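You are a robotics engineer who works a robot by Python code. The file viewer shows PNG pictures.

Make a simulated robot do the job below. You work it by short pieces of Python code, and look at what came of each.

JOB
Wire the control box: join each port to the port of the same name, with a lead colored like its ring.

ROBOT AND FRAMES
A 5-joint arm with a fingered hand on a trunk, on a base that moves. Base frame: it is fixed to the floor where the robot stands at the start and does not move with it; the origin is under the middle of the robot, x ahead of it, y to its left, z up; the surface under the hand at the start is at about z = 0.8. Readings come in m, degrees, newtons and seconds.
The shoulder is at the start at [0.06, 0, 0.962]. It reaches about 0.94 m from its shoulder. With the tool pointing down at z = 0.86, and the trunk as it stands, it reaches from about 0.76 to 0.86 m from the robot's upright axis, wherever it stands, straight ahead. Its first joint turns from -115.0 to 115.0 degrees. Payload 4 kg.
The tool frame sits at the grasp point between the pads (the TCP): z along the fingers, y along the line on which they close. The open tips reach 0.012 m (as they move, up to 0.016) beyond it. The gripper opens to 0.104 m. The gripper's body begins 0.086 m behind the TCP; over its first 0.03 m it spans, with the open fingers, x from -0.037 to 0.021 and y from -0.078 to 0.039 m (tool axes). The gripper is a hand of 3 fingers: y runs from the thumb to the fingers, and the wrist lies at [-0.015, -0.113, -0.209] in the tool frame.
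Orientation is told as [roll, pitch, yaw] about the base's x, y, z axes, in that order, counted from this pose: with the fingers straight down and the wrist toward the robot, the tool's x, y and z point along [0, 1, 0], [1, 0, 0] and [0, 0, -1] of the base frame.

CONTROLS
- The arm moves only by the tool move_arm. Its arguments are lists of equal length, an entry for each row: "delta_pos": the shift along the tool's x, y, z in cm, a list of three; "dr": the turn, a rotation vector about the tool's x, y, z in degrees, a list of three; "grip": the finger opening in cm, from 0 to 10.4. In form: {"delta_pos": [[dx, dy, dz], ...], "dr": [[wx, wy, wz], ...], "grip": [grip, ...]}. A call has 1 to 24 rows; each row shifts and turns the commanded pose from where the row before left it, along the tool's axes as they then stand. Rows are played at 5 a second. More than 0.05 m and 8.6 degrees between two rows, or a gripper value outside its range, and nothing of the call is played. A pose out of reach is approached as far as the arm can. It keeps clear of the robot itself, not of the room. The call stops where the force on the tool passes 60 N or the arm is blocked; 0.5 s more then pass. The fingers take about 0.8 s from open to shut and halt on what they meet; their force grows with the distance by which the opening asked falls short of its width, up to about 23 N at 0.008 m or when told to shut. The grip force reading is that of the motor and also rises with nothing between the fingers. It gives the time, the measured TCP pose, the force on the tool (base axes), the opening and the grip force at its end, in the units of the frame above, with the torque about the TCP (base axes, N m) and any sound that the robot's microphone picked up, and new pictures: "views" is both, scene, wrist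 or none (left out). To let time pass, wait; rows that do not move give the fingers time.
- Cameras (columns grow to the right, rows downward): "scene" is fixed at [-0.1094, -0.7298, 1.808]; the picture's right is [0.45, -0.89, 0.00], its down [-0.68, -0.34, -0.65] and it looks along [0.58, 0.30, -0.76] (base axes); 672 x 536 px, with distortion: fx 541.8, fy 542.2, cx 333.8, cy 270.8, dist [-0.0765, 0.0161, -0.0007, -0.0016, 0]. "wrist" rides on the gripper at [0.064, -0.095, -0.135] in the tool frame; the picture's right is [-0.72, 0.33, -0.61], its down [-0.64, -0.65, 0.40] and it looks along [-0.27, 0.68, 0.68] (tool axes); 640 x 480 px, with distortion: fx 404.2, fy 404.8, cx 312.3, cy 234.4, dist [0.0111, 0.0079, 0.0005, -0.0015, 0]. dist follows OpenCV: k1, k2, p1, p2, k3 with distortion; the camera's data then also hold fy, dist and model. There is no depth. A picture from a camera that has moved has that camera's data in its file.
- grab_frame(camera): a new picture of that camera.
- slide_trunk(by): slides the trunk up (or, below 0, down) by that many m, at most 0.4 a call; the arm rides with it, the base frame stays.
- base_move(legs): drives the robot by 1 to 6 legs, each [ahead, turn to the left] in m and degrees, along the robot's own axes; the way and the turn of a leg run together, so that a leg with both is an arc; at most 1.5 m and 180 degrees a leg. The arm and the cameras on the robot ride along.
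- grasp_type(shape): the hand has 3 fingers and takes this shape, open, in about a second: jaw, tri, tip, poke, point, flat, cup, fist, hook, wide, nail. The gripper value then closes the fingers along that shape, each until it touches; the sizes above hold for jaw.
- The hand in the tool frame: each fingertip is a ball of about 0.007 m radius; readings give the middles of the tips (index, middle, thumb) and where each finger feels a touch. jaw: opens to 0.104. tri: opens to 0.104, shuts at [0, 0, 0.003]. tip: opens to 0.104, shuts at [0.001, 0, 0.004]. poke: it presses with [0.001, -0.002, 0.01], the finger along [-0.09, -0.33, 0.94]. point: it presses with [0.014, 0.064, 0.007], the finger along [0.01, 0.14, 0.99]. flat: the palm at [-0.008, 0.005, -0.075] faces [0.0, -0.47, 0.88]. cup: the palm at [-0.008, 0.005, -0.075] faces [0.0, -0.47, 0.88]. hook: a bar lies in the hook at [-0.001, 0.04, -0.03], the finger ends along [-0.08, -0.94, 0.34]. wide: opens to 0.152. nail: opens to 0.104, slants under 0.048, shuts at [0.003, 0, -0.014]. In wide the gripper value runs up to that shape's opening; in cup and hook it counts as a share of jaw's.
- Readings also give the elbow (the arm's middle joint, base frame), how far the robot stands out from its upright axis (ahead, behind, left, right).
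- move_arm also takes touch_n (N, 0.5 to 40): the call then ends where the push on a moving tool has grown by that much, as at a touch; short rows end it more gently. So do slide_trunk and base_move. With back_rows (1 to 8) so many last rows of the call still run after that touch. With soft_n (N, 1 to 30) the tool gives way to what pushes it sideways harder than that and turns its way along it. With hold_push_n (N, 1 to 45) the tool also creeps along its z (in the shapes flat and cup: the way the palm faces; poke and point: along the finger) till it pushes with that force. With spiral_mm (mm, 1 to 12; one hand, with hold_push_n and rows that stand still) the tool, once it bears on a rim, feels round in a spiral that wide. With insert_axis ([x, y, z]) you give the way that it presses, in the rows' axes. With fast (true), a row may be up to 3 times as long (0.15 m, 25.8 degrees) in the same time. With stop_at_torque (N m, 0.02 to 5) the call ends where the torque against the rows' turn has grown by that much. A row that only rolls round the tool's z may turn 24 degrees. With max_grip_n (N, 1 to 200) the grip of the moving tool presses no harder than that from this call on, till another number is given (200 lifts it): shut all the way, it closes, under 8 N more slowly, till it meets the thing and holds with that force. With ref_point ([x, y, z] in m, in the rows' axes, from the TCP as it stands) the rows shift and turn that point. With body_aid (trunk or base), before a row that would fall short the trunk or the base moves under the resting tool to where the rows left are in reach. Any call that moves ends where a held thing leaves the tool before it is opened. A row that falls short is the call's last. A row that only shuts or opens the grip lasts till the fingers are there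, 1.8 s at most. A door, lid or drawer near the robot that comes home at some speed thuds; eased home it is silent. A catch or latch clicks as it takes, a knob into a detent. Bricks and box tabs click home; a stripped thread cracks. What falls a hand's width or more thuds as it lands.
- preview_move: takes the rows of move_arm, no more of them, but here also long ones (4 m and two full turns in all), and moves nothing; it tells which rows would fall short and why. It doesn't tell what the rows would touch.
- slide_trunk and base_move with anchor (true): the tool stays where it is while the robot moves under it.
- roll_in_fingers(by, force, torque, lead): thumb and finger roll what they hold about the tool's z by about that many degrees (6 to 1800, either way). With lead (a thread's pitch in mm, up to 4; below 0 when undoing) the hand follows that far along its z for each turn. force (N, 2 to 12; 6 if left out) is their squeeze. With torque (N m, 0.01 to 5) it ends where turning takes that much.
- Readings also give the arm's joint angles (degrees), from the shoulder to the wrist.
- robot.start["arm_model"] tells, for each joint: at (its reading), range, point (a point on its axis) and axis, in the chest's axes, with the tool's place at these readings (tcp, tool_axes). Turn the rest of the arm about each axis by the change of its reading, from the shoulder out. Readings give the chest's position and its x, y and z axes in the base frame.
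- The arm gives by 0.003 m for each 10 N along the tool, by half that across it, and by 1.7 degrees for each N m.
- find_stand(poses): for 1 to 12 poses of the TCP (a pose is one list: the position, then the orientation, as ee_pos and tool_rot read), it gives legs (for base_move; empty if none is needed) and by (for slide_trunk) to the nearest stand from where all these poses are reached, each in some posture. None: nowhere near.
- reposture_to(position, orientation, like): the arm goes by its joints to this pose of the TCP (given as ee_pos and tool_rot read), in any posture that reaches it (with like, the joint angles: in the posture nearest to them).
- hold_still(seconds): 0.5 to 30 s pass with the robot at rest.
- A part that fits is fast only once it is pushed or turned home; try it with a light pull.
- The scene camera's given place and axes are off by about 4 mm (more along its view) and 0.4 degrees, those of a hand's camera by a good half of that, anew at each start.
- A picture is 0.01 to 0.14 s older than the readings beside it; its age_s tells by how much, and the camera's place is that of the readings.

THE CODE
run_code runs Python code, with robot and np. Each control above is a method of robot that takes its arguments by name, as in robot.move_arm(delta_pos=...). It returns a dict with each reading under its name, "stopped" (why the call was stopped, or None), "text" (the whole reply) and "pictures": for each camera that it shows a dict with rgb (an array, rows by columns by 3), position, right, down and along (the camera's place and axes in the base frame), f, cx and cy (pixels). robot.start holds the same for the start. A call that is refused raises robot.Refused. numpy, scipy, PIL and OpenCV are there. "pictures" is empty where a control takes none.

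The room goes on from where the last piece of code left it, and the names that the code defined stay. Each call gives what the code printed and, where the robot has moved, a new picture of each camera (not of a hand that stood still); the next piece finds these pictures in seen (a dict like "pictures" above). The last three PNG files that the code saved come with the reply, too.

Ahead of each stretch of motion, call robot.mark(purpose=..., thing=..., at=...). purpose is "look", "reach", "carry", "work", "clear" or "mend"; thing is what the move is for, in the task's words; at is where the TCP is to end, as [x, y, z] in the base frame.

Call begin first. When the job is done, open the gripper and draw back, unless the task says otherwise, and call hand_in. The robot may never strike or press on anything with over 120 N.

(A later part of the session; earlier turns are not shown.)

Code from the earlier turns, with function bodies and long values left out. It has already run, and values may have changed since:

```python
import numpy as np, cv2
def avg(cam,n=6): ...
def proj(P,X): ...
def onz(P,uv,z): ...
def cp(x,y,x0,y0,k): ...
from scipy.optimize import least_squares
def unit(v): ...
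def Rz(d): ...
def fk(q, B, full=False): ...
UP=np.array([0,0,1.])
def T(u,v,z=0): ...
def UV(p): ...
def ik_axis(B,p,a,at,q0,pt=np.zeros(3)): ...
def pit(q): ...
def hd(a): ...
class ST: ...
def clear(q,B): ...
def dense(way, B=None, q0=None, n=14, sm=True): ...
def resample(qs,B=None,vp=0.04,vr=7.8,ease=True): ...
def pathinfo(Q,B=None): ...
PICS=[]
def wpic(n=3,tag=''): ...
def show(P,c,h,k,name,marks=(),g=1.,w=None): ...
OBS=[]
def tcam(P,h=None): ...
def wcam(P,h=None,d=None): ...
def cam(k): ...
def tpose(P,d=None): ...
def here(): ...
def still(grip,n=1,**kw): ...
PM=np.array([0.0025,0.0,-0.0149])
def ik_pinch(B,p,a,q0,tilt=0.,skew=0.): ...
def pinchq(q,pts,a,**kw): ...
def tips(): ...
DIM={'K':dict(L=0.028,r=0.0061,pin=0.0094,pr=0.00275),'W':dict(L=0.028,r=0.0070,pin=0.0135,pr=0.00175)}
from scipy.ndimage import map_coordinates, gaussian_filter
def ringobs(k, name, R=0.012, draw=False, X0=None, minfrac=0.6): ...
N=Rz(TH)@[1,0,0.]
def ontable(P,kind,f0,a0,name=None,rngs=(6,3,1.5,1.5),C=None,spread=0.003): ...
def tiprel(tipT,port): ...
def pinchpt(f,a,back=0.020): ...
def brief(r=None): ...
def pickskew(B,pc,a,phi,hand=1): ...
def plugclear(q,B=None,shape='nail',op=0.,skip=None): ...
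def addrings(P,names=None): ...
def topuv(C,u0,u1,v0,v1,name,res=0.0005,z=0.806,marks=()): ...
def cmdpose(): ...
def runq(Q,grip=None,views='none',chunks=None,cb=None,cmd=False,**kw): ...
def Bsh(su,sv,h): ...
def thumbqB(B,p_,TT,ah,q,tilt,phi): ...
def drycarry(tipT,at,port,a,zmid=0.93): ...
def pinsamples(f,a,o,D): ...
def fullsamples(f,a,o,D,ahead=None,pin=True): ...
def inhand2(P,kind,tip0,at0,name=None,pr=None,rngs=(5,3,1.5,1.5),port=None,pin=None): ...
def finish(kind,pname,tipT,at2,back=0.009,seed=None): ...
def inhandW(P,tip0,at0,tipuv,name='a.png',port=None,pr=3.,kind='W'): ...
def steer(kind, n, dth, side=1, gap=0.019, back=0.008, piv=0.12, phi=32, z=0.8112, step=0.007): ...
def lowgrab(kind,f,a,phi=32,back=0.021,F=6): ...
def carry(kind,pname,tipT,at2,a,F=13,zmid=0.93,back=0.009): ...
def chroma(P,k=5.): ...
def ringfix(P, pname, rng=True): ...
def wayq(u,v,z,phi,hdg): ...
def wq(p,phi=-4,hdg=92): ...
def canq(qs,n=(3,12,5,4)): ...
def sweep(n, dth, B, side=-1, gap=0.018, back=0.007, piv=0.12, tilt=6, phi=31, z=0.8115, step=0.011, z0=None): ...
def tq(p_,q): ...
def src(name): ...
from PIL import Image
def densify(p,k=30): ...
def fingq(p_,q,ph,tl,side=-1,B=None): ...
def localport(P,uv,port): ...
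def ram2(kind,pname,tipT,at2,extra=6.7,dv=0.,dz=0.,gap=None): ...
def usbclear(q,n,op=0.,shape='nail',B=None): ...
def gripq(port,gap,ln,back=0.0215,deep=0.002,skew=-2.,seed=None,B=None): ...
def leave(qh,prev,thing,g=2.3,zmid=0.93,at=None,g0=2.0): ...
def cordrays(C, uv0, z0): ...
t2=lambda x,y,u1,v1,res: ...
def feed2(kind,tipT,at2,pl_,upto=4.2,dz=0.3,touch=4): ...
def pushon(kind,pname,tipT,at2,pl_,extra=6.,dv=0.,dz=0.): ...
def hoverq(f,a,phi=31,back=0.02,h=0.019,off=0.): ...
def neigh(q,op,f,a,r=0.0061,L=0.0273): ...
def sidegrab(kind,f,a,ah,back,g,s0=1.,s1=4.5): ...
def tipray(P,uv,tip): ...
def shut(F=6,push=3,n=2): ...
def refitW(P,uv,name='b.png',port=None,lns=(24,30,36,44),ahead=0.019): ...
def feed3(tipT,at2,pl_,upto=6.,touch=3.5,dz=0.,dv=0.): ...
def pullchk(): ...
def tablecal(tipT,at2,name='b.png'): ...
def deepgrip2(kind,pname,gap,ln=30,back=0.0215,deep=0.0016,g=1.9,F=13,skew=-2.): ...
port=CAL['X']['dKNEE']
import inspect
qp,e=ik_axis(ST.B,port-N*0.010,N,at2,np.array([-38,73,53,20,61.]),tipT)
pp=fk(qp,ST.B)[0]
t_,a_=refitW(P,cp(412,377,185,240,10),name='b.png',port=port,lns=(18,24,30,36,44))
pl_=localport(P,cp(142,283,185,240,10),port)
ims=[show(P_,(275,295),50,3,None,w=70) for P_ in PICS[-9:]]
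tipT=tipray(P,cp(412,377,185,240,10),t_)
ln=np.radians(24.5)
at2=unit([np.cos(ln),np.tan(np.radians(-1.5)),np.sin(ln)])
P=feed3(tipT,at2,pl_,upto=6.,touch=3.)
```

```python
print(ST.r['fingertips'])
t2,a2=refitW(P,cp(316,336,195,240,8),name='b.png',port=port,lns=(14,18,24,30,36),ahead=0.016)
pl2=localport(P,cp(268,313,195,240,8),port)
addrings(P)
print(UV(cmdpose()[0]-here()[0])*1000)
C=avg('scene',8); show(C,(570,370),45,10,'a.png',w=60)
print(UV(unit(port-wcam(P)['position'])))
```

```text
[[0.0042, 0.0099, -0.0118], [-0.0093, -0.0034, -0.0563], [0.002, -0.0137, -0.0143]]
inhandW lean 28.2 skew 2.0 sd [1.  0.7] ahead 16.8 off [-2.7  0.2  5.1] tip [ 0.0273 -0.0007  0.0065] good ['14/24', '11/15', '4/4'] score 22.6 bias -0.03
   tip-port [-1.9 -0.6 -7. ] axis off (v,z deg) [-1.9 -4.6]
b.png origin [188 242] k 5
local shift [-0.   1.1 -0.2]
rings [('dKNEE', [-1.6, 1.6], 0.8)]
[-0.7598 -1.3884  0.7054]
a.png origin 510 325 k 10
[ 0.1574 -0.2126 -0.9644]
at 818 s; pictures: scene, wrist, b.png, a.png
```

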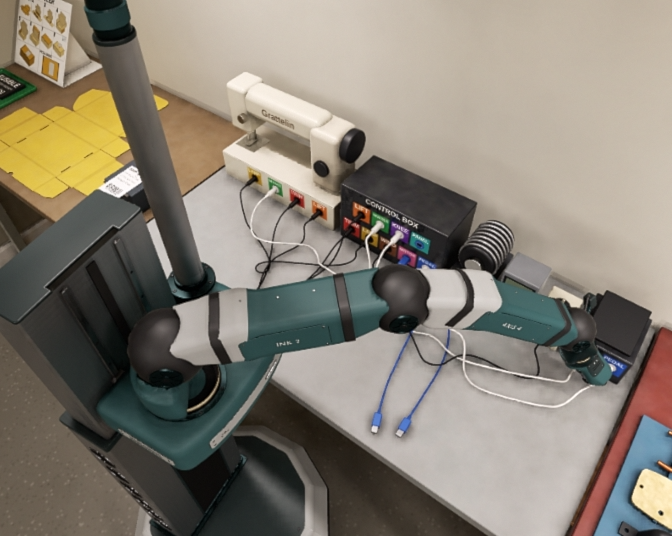

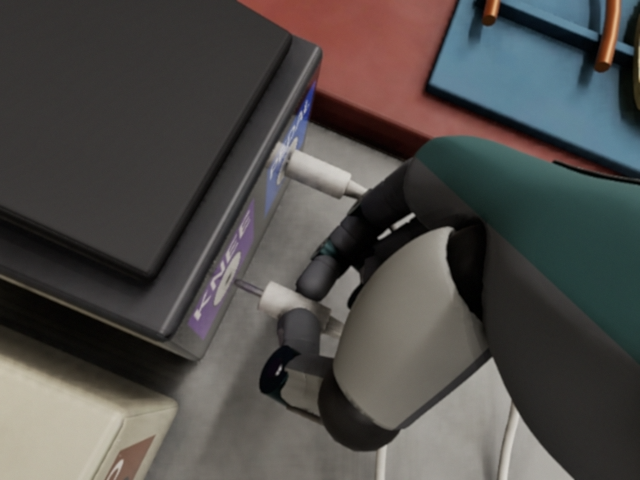

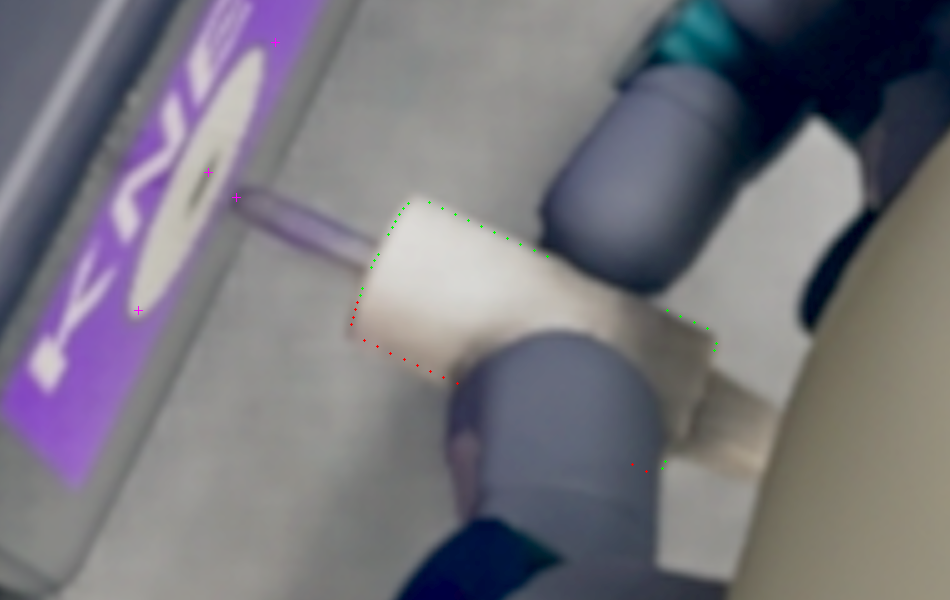

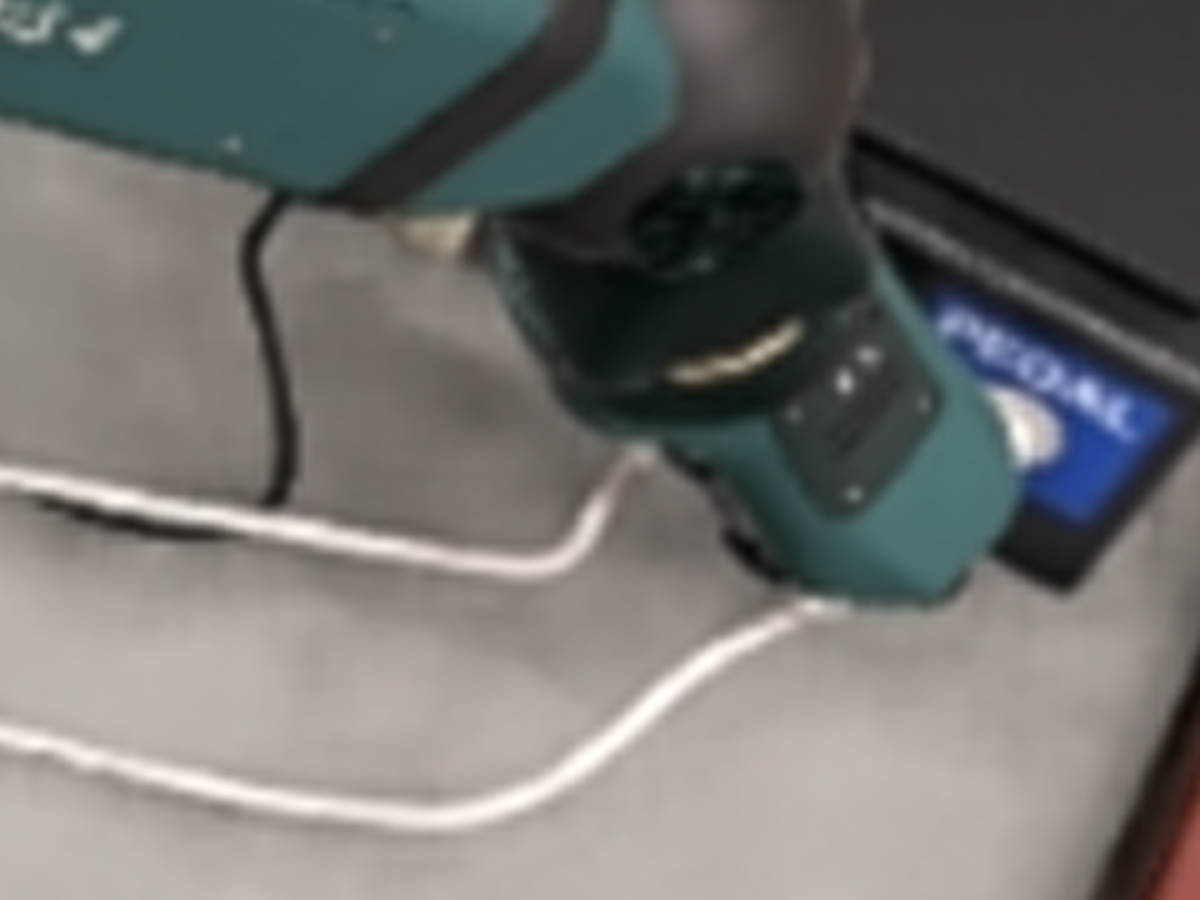

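```python
import glob
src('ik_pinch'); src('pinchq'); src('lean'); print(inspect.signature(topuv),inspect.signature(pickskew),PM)
for (u_,v_) in ((0.745,-0.785),(0.735,-0.775),(0.72,-0.77)):
  for phi in (26,30,34):
    pc=T(u_,v_,0.8087); q_,e,sk=pickskew(ST.B,pc,N,phi); print(u_,v_,phi,q_.round(),round(e,2),round(sk,1),np.round(clear(q_,ST.B),3),plugclear(q_,op=0.005))
P1=PICS[221]
for uv in [(85,215),(110,240),(180,253),(198,272),(185,320),(150,370),(110,420),(80,470),(295,85),(303,150),(318,210),(320,240),(270,325),(240,390),(215,470)]:
    print(uv,UV(np.ravel(onz(wcam(P1),np.array(uv,float),0.803))).round(3))
```

```text
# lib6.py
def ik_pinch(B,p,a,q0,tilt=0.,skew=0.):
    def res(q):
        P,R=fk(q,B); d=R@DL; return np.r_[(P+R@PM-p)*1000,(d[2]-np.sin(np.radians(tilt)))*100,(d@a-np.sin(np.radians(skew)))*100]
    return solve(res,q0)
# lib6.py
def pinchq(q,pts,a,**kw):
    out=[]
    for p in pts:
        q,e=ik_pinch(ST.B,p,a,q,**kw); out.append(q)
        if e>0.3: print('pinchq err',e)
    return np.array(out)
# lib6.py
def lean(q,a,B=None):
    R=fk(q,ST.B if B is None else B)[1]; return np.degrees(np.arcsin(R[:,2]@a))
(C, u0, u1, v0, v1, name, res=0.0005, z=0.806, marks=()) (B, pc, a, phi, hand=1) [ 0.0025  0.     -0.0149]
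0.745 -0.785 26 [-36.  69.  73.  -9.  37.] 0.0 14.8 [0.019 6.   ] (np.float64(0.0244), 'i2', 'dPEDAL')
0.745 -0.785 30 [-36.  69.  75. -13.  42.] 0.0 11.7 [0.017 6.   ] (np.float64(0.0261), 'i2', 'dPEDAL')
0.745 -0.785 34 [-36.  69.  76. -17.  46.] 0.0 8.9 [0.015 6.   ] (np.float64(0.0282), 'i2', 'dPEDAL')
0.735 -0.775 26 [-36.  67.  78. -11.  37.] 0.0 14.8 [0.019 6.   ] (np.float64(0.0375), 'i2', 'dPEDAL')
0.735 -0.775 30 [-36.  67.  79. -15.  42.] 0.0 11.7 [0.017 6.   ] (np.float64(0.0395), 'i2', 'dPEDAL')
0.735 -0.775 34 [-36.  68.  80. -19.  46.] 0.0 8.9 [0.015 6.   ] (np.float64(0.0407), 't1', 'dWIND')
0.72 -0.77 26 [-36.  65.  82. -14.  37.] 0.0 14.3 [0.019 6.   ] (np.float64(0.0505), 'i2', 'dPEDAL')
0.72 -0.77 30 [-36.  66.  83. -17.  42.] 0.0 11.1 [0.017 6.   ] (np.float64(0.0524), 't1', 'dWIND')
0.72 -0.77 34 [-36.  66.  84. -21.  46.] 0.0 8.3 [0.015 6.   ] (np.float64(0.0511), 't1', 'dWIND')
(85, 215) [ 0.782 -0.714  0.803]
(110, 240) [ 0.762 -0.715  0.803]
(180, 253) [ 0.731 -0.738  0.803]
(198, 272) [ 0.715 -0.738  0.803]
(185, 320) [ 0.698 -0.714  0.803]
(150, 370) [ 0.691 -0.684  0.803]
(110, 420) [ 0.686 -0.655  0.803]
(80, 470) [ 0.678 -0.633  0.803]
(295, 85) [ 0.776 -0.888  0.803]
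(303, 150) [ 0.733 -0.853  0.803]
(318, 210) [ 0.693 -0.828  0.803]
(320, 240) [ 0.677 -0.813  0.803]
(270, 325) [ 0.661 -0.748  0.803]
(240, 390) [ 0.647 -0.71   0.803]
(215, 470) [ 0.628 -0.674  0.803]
at 818 s; pictures: none, as the robot has not moved
```

```python
pc=T(0.748,-0.792,0.8087); q_,e,sk=pickskew(ST.B,pc,N,30); ah=Rz(sk)@N
qd=ik_pinch(ST.B,pc+UP*0.005,ah,q_)[0]; pd=fk(qd,ST.B)[0]; p0=here()[0]
Q=resample(dense([(p0-N*0.016-UP*0.004,pit(ST.q)-6,ST.q[4]-4),(pd+UP*0.010,pit(qd),qd[4]),(pd,pit(qd),qd[4])]),vp=0.012); pathinfo(Q)
for q in Q:
    p,R=fk(q,ST.B); print(UV(p+R@t2).round(4),UV(p+R@PM).round(4),plugclear(q)[0])
robot.mark(purpose='mend',thing='white lead plug that crept in the pinch: touch it down and pinch again',at=[float(x) for x in pd])
r=runq(Q,max_grip_n=5); brief(); P=wpic(4,tag='down'); show(P,(280,295),55,5,'a.png',w=80); print(tips()[[0,2]].round(4))
```

```text
rows 6 min clear 0.022 part 6 row 5 qmin [-36.  68.  52. -11.  42.] qmax [-36.  72.  73.  27.  57.]
[ 0.7955 -0.7975  0.8376] [ 0.7639 -0.8009  0.8457] 0.0074
[ 0.7872 -0.7946  0.8336] [ 0.7556 -0.7989  0.8408] 0.0115
[ 0.7835 -0.791   0.8281] [ 0.7519 -0.7965  0.8347] 0.0147
[ 0.781  -0.7873  0.8214] [ 0.7496 -0.7939  0.8276] 0.0178
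[ 0.7797 -0.7852  0.8117] [ 0.7484 -0.7924  0.8179] 0.0201
[ 0.7793 -0.7847  0.8075] [ 0.748  -0.792   0.8137] 0.0214
t 819.7 uvz [ 0.7534 -0.7918  0.8007] F(uvz) [-0.3 -0.6  1.8] w 0.0056 ff 3.5 q [-36.1  69.   73.4 -11.4  41.6] stop: None
   | touch: [[0.0022, 0.0036, -0.0091], -, [0.0, -0.0075, -0.0088]]
a.png origin 200 240 k 5
[[ 0.5999 -0.9203  0.8142]
 [ 0.5971 -0.8983  0.8142]]
at 821 s; pictures: scene, wrist, a.png
```

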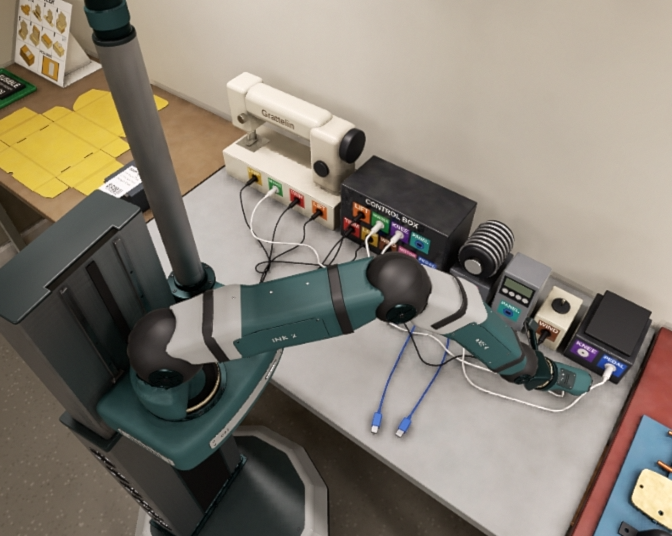

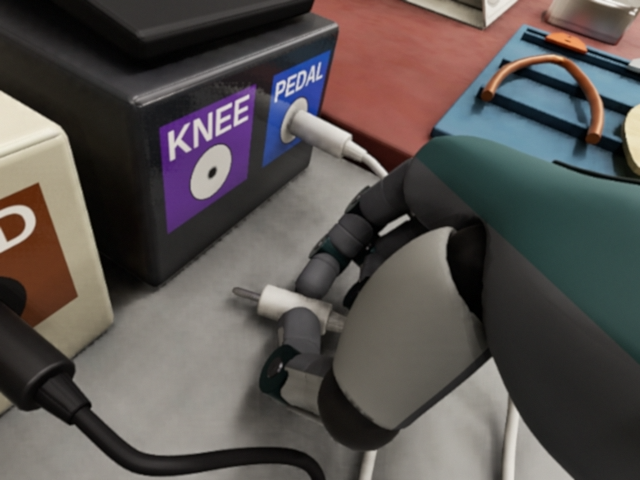

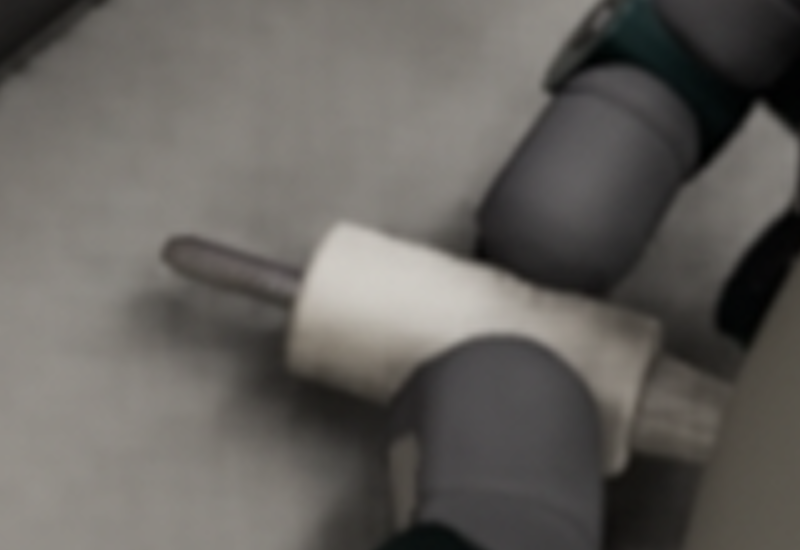

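```python
addrings(P)
still(1.9,1); brief(); P=wpic(5,tag='free')
p,R=tpose(P); f,a=ontable(chroma(P,3),'W',p+R@(t2-a2*DIM['W']['pin']),Rz(10)@ah,name='b.png',rngs=(6,3,1.5,1.2),spread=0.002)
print(UV(f),hd(a)-hd(N),UV(tips()[0]),UV(tips()[2]))
```

```text
rings [('dKNEE', [-1.3, 1.7], 1.0)]
t 821.7 uvz [ 0.7533 -0.7912  0.7999] F(uvz) [ 1.  -0.2  0.4] w 0.0204 ff 0.0 q [-36.1  69.1  73.3 -11.4  41.6] stop: None
   | meanF(uvz) [0.2 0.1 1. ]
ontable front [ 0.6153 -0.9055  0.8072] moved [-0.5  4.3] hd 14.0 pitch -3.6 good ['31/44', '15/15', '4/4'] score 40.1
b.png origin [203 249] k 5
[ 0.7659 -0.7823  0.8072] 24.159841116939482 [ 0.7525 -0.8075  0.8139] [ 0.7458 -0.7724  0.8144]
at 822 s; pictures: scene, wrist, b.png
```

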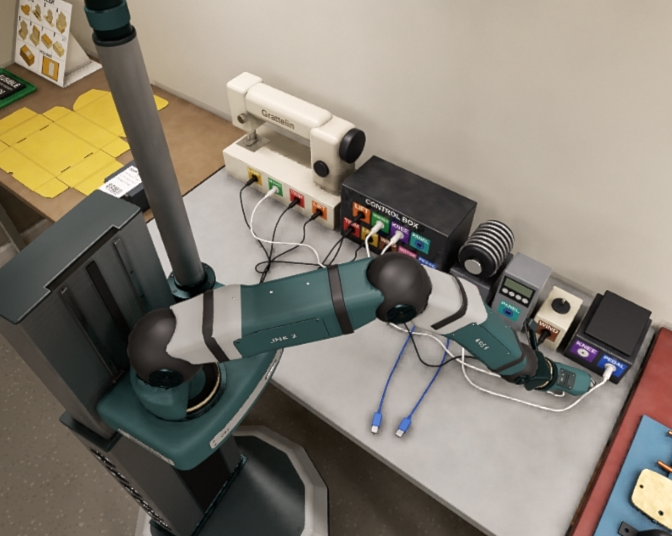

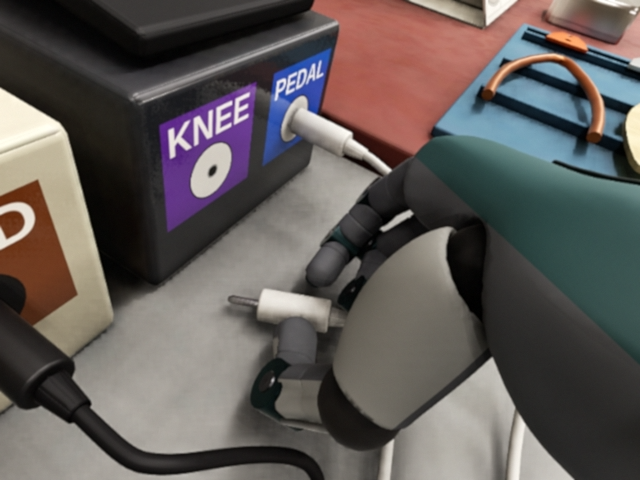

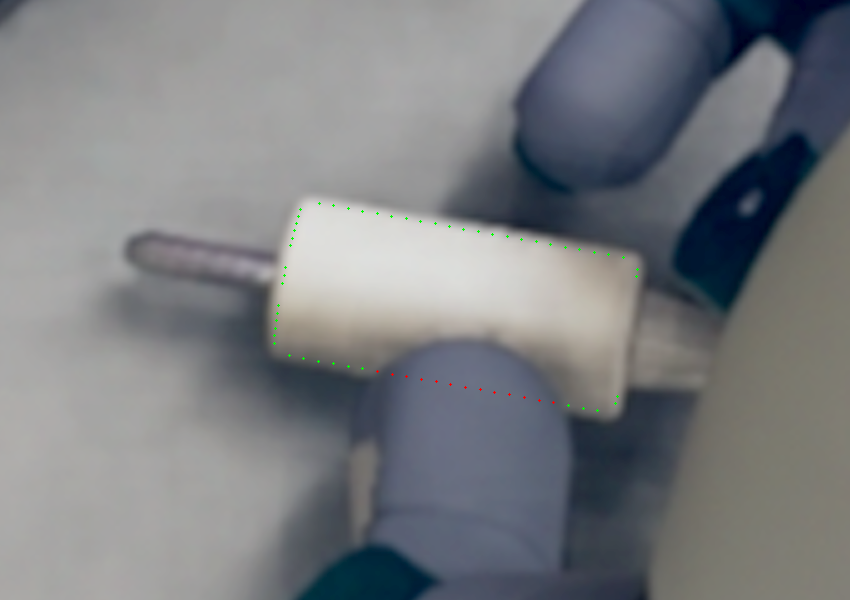

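```python
pc=pinchpt(f,a,0.0198); print(UV(pc),UV(here()[0]+here()[1]@PM))
hs=[0.0042,0.003]+list(np.arange(0.0018,-0.0061,-0.0012))
Q=pinchq(ST.q,[pc+UP*h for h in hs],ah)
robot.mark(purpose='mend',thing='white lead plug: pinch it again on the table',at=[float(x) for x in fk(Q[3],ST.B)[0]])
r=runq(Q,touch_n=3.5); brief(); t=tips(); td=np.cross(UP,ah); print('tips-pc mm',((t[[0,2]]-pc)@np.c_[ah,td,UP]*1000).round(1).tolist())
if t[[0,2],2].mean()-pc[2]<0.0022:
    shut(F=6)
P=wpic(5,tag='grip'); show(P,(280,295),55,5,'a.png',w=80)
```

```text
[ 0.7478 -0.7904  0.8087] [ 0.7493 -0.7912  0.8146]
t 823.5 uvz [ 0.7507 -0.7911  0.7963] F(uvz) [0.1 0.3 2.4] w 0.019 ff 0.1 q [-36.   69.5  73.4 -11.8  41.6] stop: stopped in row 6: the force on the tool changed by as much as was asked
   | touch: [-, -, [-0.002, -0.02, -0.0068]]
tips-pc mm [[-1.2, -17.0, 1.4], [-4.0, 16.5, 0.4]]
t 825.4 uvz [ 0.7513 -0.7916  0.7945] F(uvz) [-0.5 -0.3  1.3] w 0.008 ff 6.1 q [-36.   69.6  73.3 -11.9  41.6] stop: None
   | meanF(uvz) [-0.5  0.2  2.3]
   | touch: [[0.0036, 0.0047, -0.0139], -, [0.004, -0.0104, -0.0101]]
[[0.5952, -0.9216, 0.8086], [0.5941, -0.8983, 0.8086]]
a.png origin 200 240 k 5
at 826 s; pictures: scene, wrist, a.png
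```

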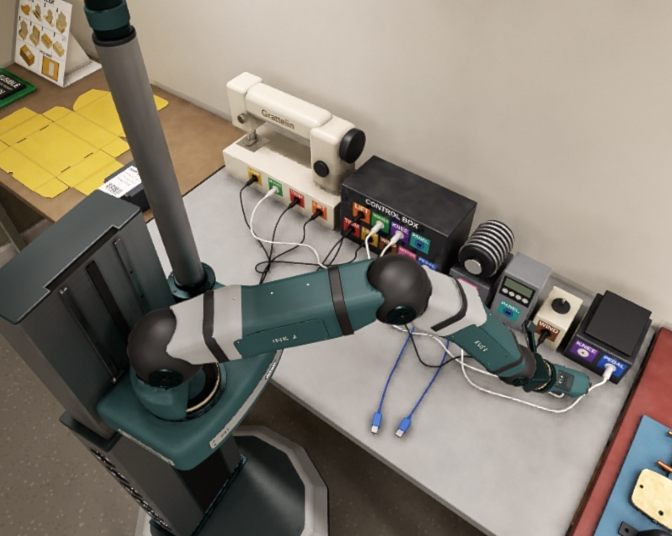

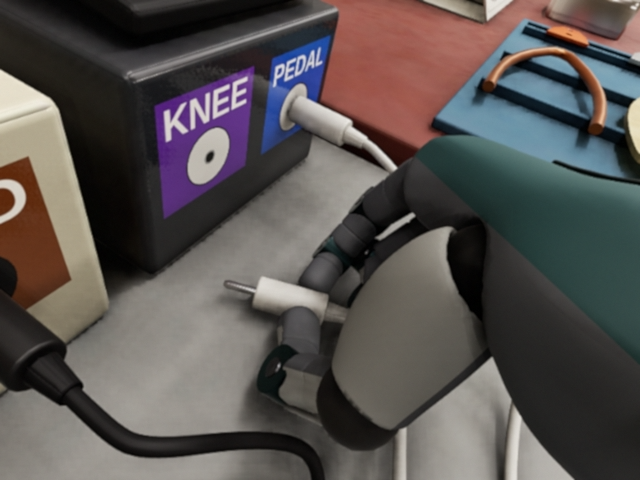

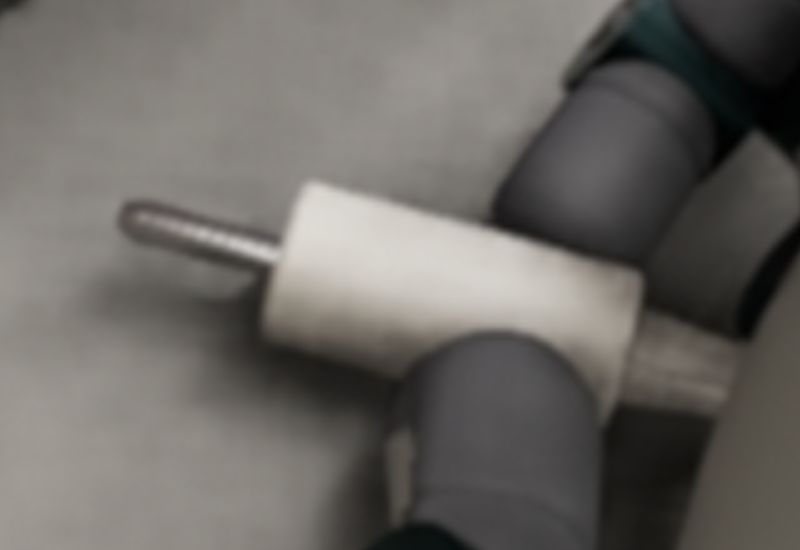

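```python
p,R=tpose(P); aw=Rz(6)@ah; tt,aa=tablecal(R.T@(np.r_[tips()[[0,2]].mean(0)[:2],0.807]+aw*0.034-p),R.T@aw)
t3,a3=refitW(P,cp(119,217,200,240,5),name='c.png',lns=(24,30,36))
print(proj(tcam(P),tt))
addrings(P)
for i in (221,222,223,224,225,226):
    try: print(i,PICS[i]['tag'],ringobs(i,'dKNEE'))
    except Exception as e: print(i,e)
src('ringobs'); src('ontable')
```

```text
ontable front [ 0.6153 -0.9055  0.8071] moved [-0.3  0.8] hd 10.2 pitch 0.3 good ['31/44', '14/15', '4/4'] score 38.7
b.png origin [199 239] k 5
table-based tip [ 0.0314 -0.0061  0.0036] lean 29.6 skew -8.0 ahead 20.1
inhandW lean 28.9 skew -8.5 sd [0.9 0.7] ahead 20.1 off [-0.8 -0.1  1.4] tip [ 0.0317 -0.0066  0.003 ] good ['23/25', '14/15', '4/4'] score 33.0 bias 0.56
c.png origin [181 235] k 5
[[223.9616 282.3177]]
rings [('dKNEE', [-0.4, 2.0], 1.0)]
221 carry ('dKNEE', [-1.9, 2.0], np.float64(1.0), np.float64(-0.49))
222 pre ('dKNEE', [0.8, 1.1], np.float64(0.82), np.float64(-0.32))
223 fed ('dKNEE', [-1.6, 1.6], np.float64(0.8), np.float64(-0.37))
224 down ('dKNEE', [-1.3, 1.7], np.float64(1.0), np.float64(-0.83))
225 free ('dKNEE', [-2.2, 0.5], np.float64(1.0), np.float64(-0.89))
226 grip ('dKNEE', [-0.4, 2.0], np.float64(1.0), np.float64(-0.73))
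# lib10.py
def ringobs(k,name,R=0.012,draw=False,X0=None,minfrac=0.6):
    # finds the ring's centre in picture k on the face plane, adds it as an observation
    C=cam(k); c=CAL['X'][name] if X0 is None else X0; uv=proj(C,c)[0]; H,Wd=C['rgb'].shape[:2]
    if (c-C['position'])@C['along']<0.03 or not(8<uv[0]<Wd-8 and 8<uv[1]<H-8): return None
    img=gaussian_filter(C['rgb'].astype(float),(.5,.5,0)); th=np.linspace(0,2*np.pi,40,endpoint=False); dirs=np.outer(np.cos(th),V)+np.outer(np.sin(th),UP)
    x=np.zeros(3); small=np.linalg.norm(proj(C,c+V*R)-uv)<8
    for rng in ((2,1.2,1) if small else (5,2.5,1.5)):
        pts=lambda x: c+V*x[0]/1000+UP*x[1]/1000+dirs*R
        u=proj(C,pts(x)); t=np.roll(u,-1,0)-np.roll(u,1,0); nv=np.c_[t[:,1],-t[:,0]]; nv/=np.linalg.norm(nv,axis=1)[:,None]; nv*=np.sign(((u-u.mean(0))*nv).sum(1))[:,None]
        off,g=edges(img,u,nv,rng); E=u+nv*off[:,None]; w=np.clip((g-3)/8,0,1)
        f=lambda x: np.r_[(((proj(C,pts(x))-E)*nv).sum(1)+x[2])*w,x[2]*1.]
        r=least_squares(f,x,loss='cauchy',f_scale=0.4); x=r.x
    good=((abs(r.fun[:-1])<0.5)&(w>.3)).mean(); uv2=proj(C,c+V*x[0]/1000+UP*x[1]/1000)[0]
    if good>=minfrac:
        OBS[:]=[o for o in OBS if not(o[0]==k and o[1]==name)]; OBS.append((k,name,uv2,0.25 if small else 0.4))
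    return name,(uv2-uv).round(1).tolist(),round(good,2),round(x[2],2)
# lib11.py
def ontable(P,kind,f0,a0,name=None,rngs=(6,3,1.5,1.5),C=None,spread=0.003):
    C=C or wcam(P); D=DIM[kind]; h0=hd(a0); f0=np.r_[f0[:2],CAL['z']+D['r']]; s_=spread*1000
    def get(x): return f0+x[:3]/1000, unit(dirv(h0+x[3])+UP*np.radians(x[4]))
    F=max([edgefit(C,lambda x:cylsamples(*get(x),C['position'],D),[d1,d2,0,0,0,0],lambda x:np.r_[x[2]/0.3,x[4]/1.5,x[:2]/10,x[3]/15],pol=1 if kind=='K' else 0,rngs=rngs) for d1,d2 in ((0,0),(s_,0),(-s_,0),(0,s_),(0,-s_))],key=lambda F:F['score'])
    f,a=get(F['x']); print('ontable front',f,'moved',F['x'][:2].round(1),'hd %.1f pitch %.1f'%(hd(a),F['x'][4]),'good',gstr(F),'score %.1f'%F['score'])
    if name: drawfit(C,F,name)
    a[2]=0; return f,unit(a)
at 826 s; pictures: b.png, c.png
```

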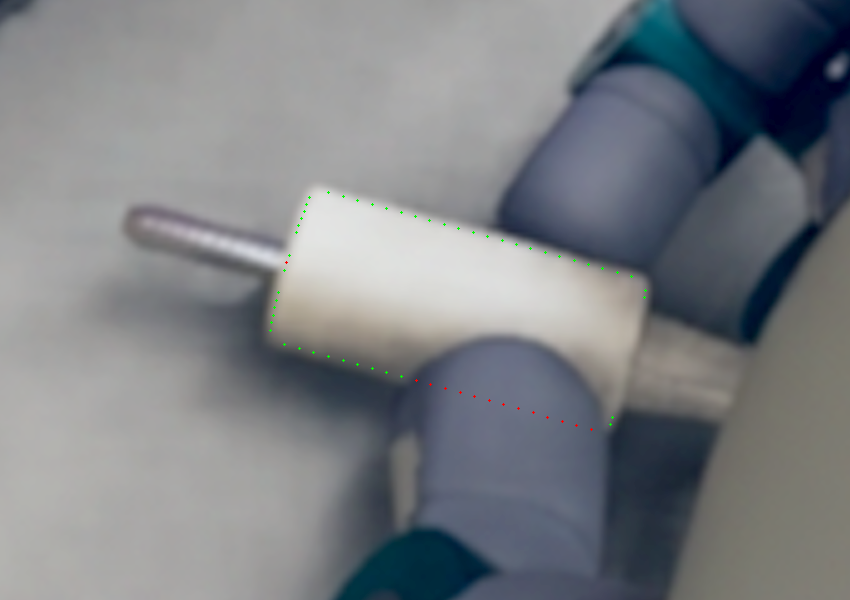

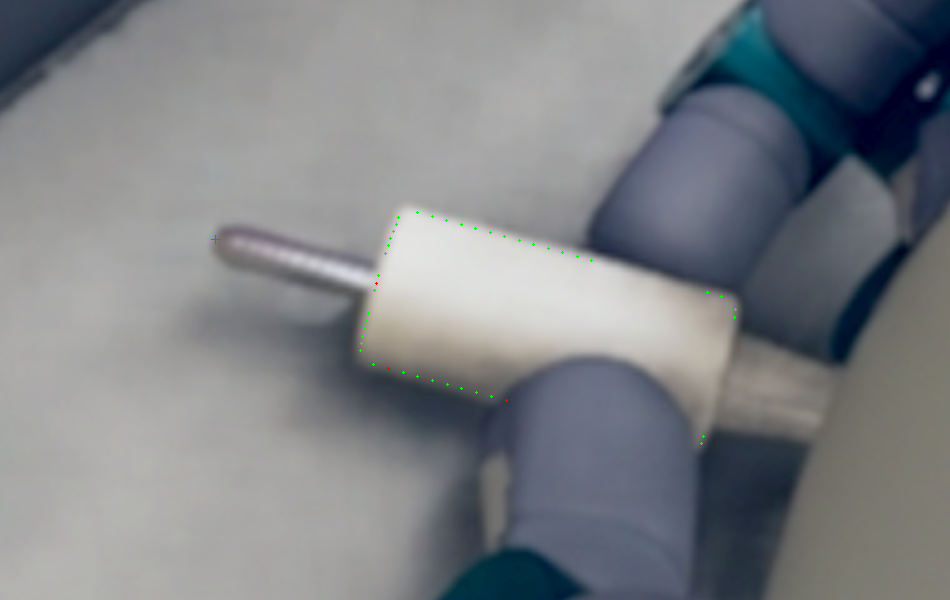

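```python
ob=[o for o in OBS if o[1]=='dKNEE' and o[0]>=221]
rs=least_squares(lambda x:np.concatenate([proj(cam(o[0]),port+x/1000)[0]-o[2] for o in ob]),np.zeros(3)); print('tri shift uvz',UV(rs.x).round(1),rs.fun.round(1))
portK=port+rs.x/1000
tipT=(tt+t3)/2; ln=np.radians(29.3); at2=unit([np.cos(ln),np.tan(np.radians(-5.)),np.sin(ln)])
for d in (-7,0,6,10):
    q,e=ik_axis(ST.B,portK+N*d/1000,N,at2,np.array([-38,73,53,20,61.]),tipT); print(d,q.round(1),round(e,2),np.round(clear(q,ST.B),3),plugclear(q),plugclear(q,op=0.005))
qp,e=ik_axis(ST.B,portK-N*0.007,N,at2,np.array([-38,73,53,20,61.]),tipT); pp=fk(qp,ST.B)[0]; p0=here()[0]
Q=resample(dense([(p0+UP*0.018,pit(ST.q)+3,ST.q[4]+3),(pp-N*0.009,pit(qp)-2,qp[4]-2),(pp,pit(qp),qp[4])]),vp=0.009); pathinfo(Q)
for q in Q:
    p,R=fk(q,ST.B); print(UV(p+R@tipT).round(4),plugclear(q)[0])
```

```text
Traceback (most recent call last):
  File "code313", line 1, in <module>
    ob=[o for o in OBS if o[1]=='dKNEE' and o[0]>=221]
                                            ^^^^^^^^^
TypeError: '>=' not supported between instances of 'str' and 'int'
at 826 s; pictures: none, as the robot has not moved
```

```python
ob=[o for o in OBS if o[1]=='dKNEE' and not isinstance(o[0],str) and o[0]>=221]
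rs=least_squares(lambda x:np.concatenate([proj(cam(o[0]),port+x/1000)[0]-o[2] for o in ob]),np.zeros(3)); print('tri shift uvz',UV(rs.x).round(1),rs.fun.round(1))
portK=port+rs.x/1000
tipT=(tt+t3)/2; ln=np.radians(29.3); at2=unit([np.cos(ln),np.tan(np.radians(-5.)),np.sin(ln)])
for d in (-7,0,6,10):
    q,e=ik_axis(ST.B,portK+N*d/1000,N,at2,np.array([-38,73,53,20,61.]),tipT); print(d,q.round(1),round(e,2),np.round(clear(q,ST.B),3),plugclear(q),plugclear(q,op=0.005))
qp,e=ik_axis(ST.B,portK-N*0.007,N,at2,np.array([-38,73,53,20,61.]),tipT); pp=fk(qp,ST.B)[0]; p0=here()[0]
Q=resample(dense([(p0+UP*0.018,pit(ST.q)+3,ST.q[4]+3),(pp-N*0.009,pit(qp)-2,qp[4]-2),(pp,pit(qp),qp[4])]),vp=0.009); pathinfo(Q)
for q in Q:
    p,R=fk(q,ST.B); print(UV(p+R@tipT).round(4),plugclear(q)[0])
```

```text
tri shift uvz [ 0.1  0.6 -0.5] [ 0.9 -1.  -1.6  0.5  0.9 -0.   0.1 -0.1  1.   1.1 -0.8 -0.4]
-7 [-36.4  71.4  53.6  26.5  63.8] 0.0 [0.037 5.   ] (np.float64(0.0097), 'i2', 'dPEDAL') (np.float64(0.0064), 'i1', 'dPEDAL')
0 [-36.8  72.7  50.9  28.1  64.3] 0.0 [0.03 5.  ] (np.float64(0.0064), 'i2', 'dPEDAL') (np.float64(0.0028), 'i2', 'dPEDAL')
6 [-37.1  73.8  48.5  29.6  64.6] 0.0 [0.024 5.   ] (np.float64(0.0056), 'i2', 'dPEDAL') (np.float64(0.0017), 'i2', 'dPEDAL')
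10 [-37.3  74.7  46.7  30.6  64.9] 0.0 [0.02 5.  ] (np.float64(0.0055), 'i2', 'dPEDAL') (np.float64(0.0016), 'i2', 'dPEDAL')
rows 7 min clear 0.022 part 6 row 0 qmin [-36.  67.  54. -10.  43.] qmax [-36.  71.  73.  27.  64.]
[ 0.7788 -0.7788  0.8132] 0.0221
[ 0.7794 -0.7795  0.8215] 0.021
[ 0.7815 -0.7827  0.8299] 0.0192
[ 0.7843 -0.7875  0.8367] 0.0171
[ 0.7876 -0.7925  0.842 ] 0.0149
[ 0.7943 -0.796   0.8445] 0.0112
[ 0.7974 -0.7967  0.8449] 0.0097
at 826 s; pictures: none, as the robot has not moved
```

```python
robot.mark(purpose='carry',thing='white lead plug to the KNEE port of the pedal unit',at=[float(x) for x in pp])
r=runq(Q,max_grip_n=7.); brief(); P=wpic(6,tag='pre'); addrings(P); show(P,(245,280),40,10,'c.png',w=55,marks=proj(wcam(P),[portK]))
```

```text
t 828.3 uvz [ 0.7688 -0.7969  0.8302] F(uvz) [-1.9  1.6 -0.2] w 0.0057 ff 4.2 q [-36.3  71.8  53.2  26.4  63.8] stop: None
   | touch: [[0.0019, 0.0052, -0.0125], -, [0.0034, -0.008, -0.0116]]
rings [('dKNEE', [-0.9, -0.1], 0.72)]
c.png origin 190 240 k 10
at 828 s; pictures: scene, wrist, c.png
```

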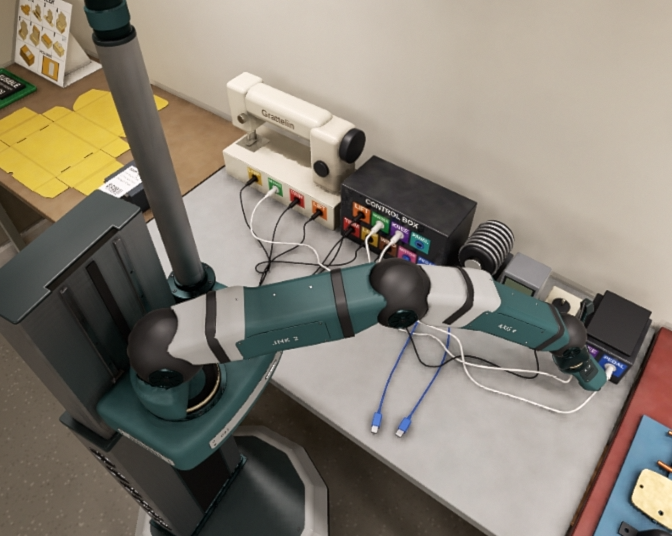

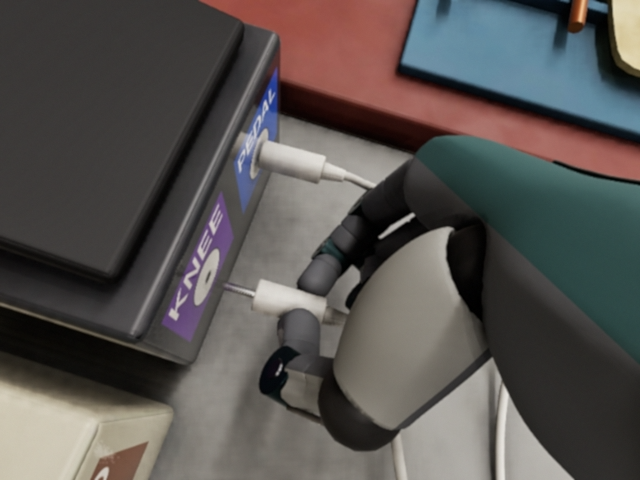

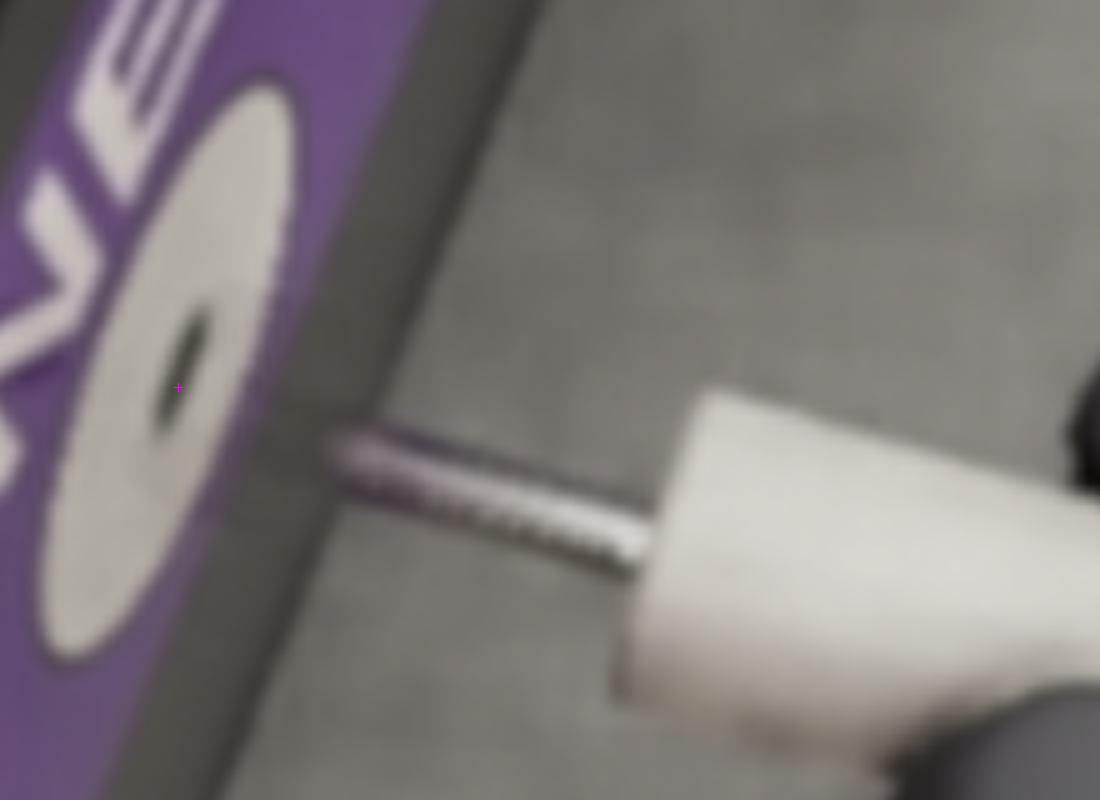

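```python
print(ST.r['fingertips'],UV(cmdpose()[0]-here()[0])*1000)
uvt=cp(326,452,190,240,10)
t4,a4=refitW(P,uvt,name='b.png',port=portK,lns=(20,24,28,32,36),ahead=0.020)
for t0,a0 in ((tt,aa),(t3,a3)): inhandW(chroma(P,3),t0,a0,uvt,name=None,port=portK)
pl_=localport(P,cp(182,372,190,240,10),portK)
```

```text
[[0.003, 0.0092, -0.0136], [-0.008, -0.003, -0.0557], [0.0023, -0.0141, -0.0153]] [0. 0. 0.]
inhandW lean 22.9 skew -11.7 sd [0.5 0.4] ahead 20.4 off [-1.   0.3  2.6] tip [ 0.0323 -0.009   0.0012] good ['17/25', '12/15', '1/4'] score 24.9 bias 0.28
   tip-port [-6.4  0.9  1.5] axis off (v,z deg) [4.  8.4]
b.png origin [180 238] k 5
inhandW lean 31.3 skew -7.4 sd [1.  0.7] ahead 20.8 off [-0.6  0.2  1. ] tip [ 0.0313 -0.0066  0.0043] good ['22/25', '11/15', '1/4'] score 22.6 bias -1.03
   tip-port [-6.  -0.2 -2.4] axis off (v,z deg) [ 2.9 -0.9]
inhandW lean 31.2 skew -7.4 sd [1.  0.7] ahead 20.8 off [-0.6  0.2  1. ] tip [ 0.0313 -0.0067  0.0043] good ['22/25', '11/15', '1/4'] score 22.6 bias -1.05
   tip-port [-6.  -0.2 -2.4] axis off (v,z deg) [ 2.9 -0.8]
local shift [ 0.1 -0.6  0.1]
at 828 s; pictures: scene, wrist, b.png
```

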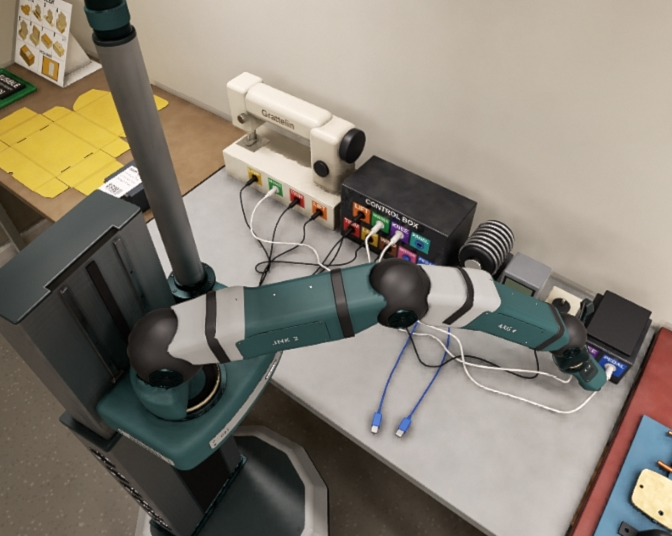

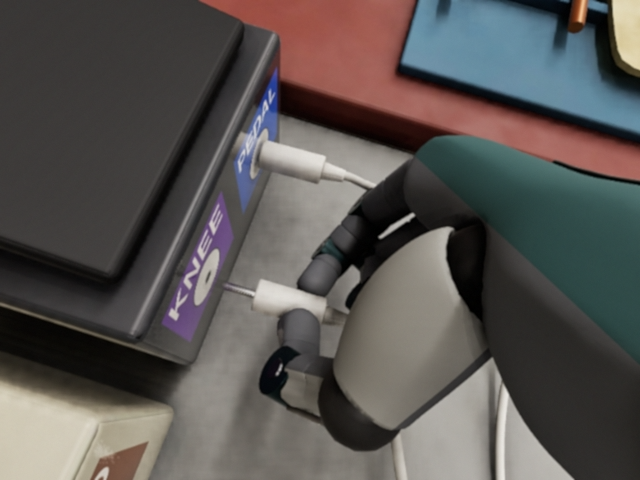

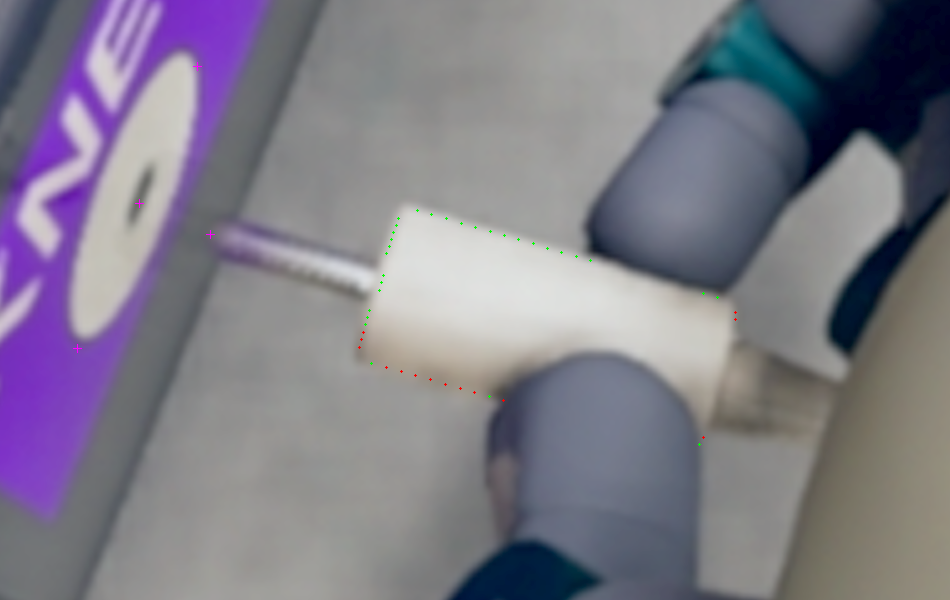

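```python
from scipy.ndimage import map_coordinates
def straight(P_,c,ang,k=12,w=62,h=24):
    th=np.radians(ang); ex=np.array([np.cos(th),np.sin(th)]); ey=np.array([-np.sin(th),np.cos(th)])
    X,Y=np.meshgrid(np.arange(-w,w,1/k*1.0),np.arange(-h,h,1/k*1.0)); pts=c+X[...,None]*ex+Y[...,None]*ey
    return np.stack([map_coordinates(P_['rgb'][...,j].astype(float),[pts[...,1],pts[...,0]],order=3) for j in range(3)],-1).clip(0,255).astype(np.uint8)
Pn=wpic(10,tag='pre')
ims=[straight(PICS[226],np.array([278.,297.6]),14.7,k=10),straight(Pn,np.array([277.,299.6]),15.3,k=10)]
Image.fromarray(np.vstack(ims)).save('a.png')
for im in ims:
    g=im.astype(float).mean(2); out=[]
    for y in range(110,380,20):
        row=g[y-5:y+6,340:460].mean(0); d=np.gradient(gaussian_filter(row,3)); out.append(340+int(np.argmax(d)))
    print(out)
```

```text
[393, 389, 388, 388, 384, 383, 398, 383, 379, 380, 379, 380, 381, 384]
[396, 396, 395, 392, 389, 388, 400, 360, 391, 387, 392, 393, 399, 402]
at 828 s; pictures: a.png
```

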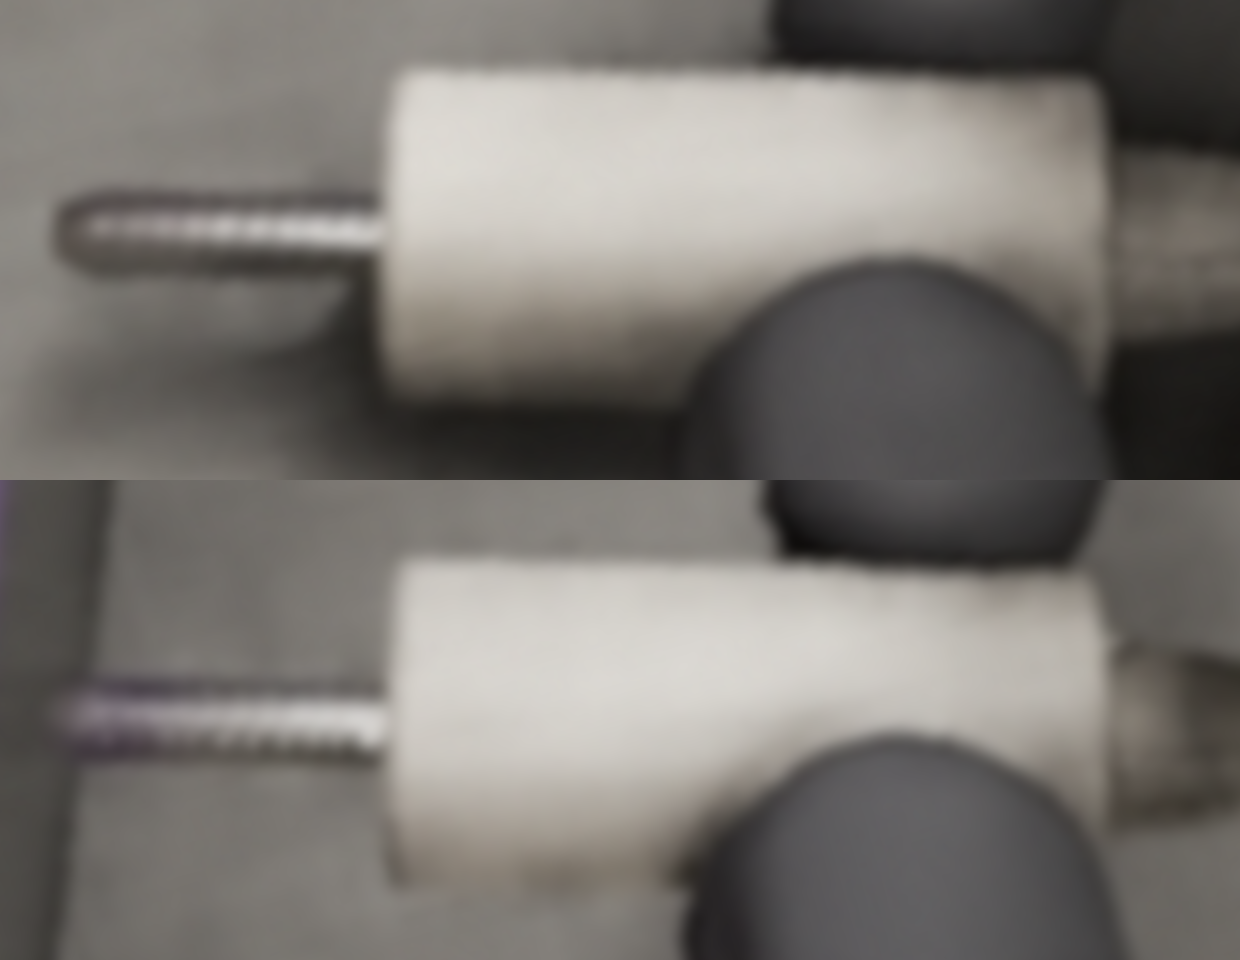

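```python
tipT=tipray(P,uvt,np.array([0.0318,-0.0078,0.0028])); print(tipT,tiprel(tipT,pl_))
ln=np.radians(28.5); at2=unit([np.cos(ln),np.tan(np.radians(-6.)),np.sin(ln)])
robot.mark(purpose='work',thing='white lead plug into the KNEE port of the pedal unit',at=[float(x) for x in here()[0]+N*0.021])
P=feed3(tipT,at2,pl_,upto=6.,touch=3.); show(P,(265,285),45,8,'c.png',w=70,marks=proj(wcam(P),[pl_])); print(tiprel(tipT,pl_))
```

```text
[ 0.0317 -0.0079  0.0029] [-6.3  1.1 -0.7]
clear [0.023 5.   ] (np.float64(0.0037), 'i2', 'dPEDAL')
t 830.2 uvz [ 0.7738 -0.7963  0.8322] F(uvz) [-1.1  1.5 -0.9] w 0.0057 ff 7.3 q [-36.6  74.   47.6  32.   64.9] stop: stopped in row 7: the force on the tool changed by as much as was asked
   | touch: [[0.0017, 0.0037, -0.0115], -, [0.0034, -0.008, -0.0112]]
c.png origin 195 240 k 8
[0.1 0.6 1.1]
at 830 s; pictures: scene, wrist, c.png
```

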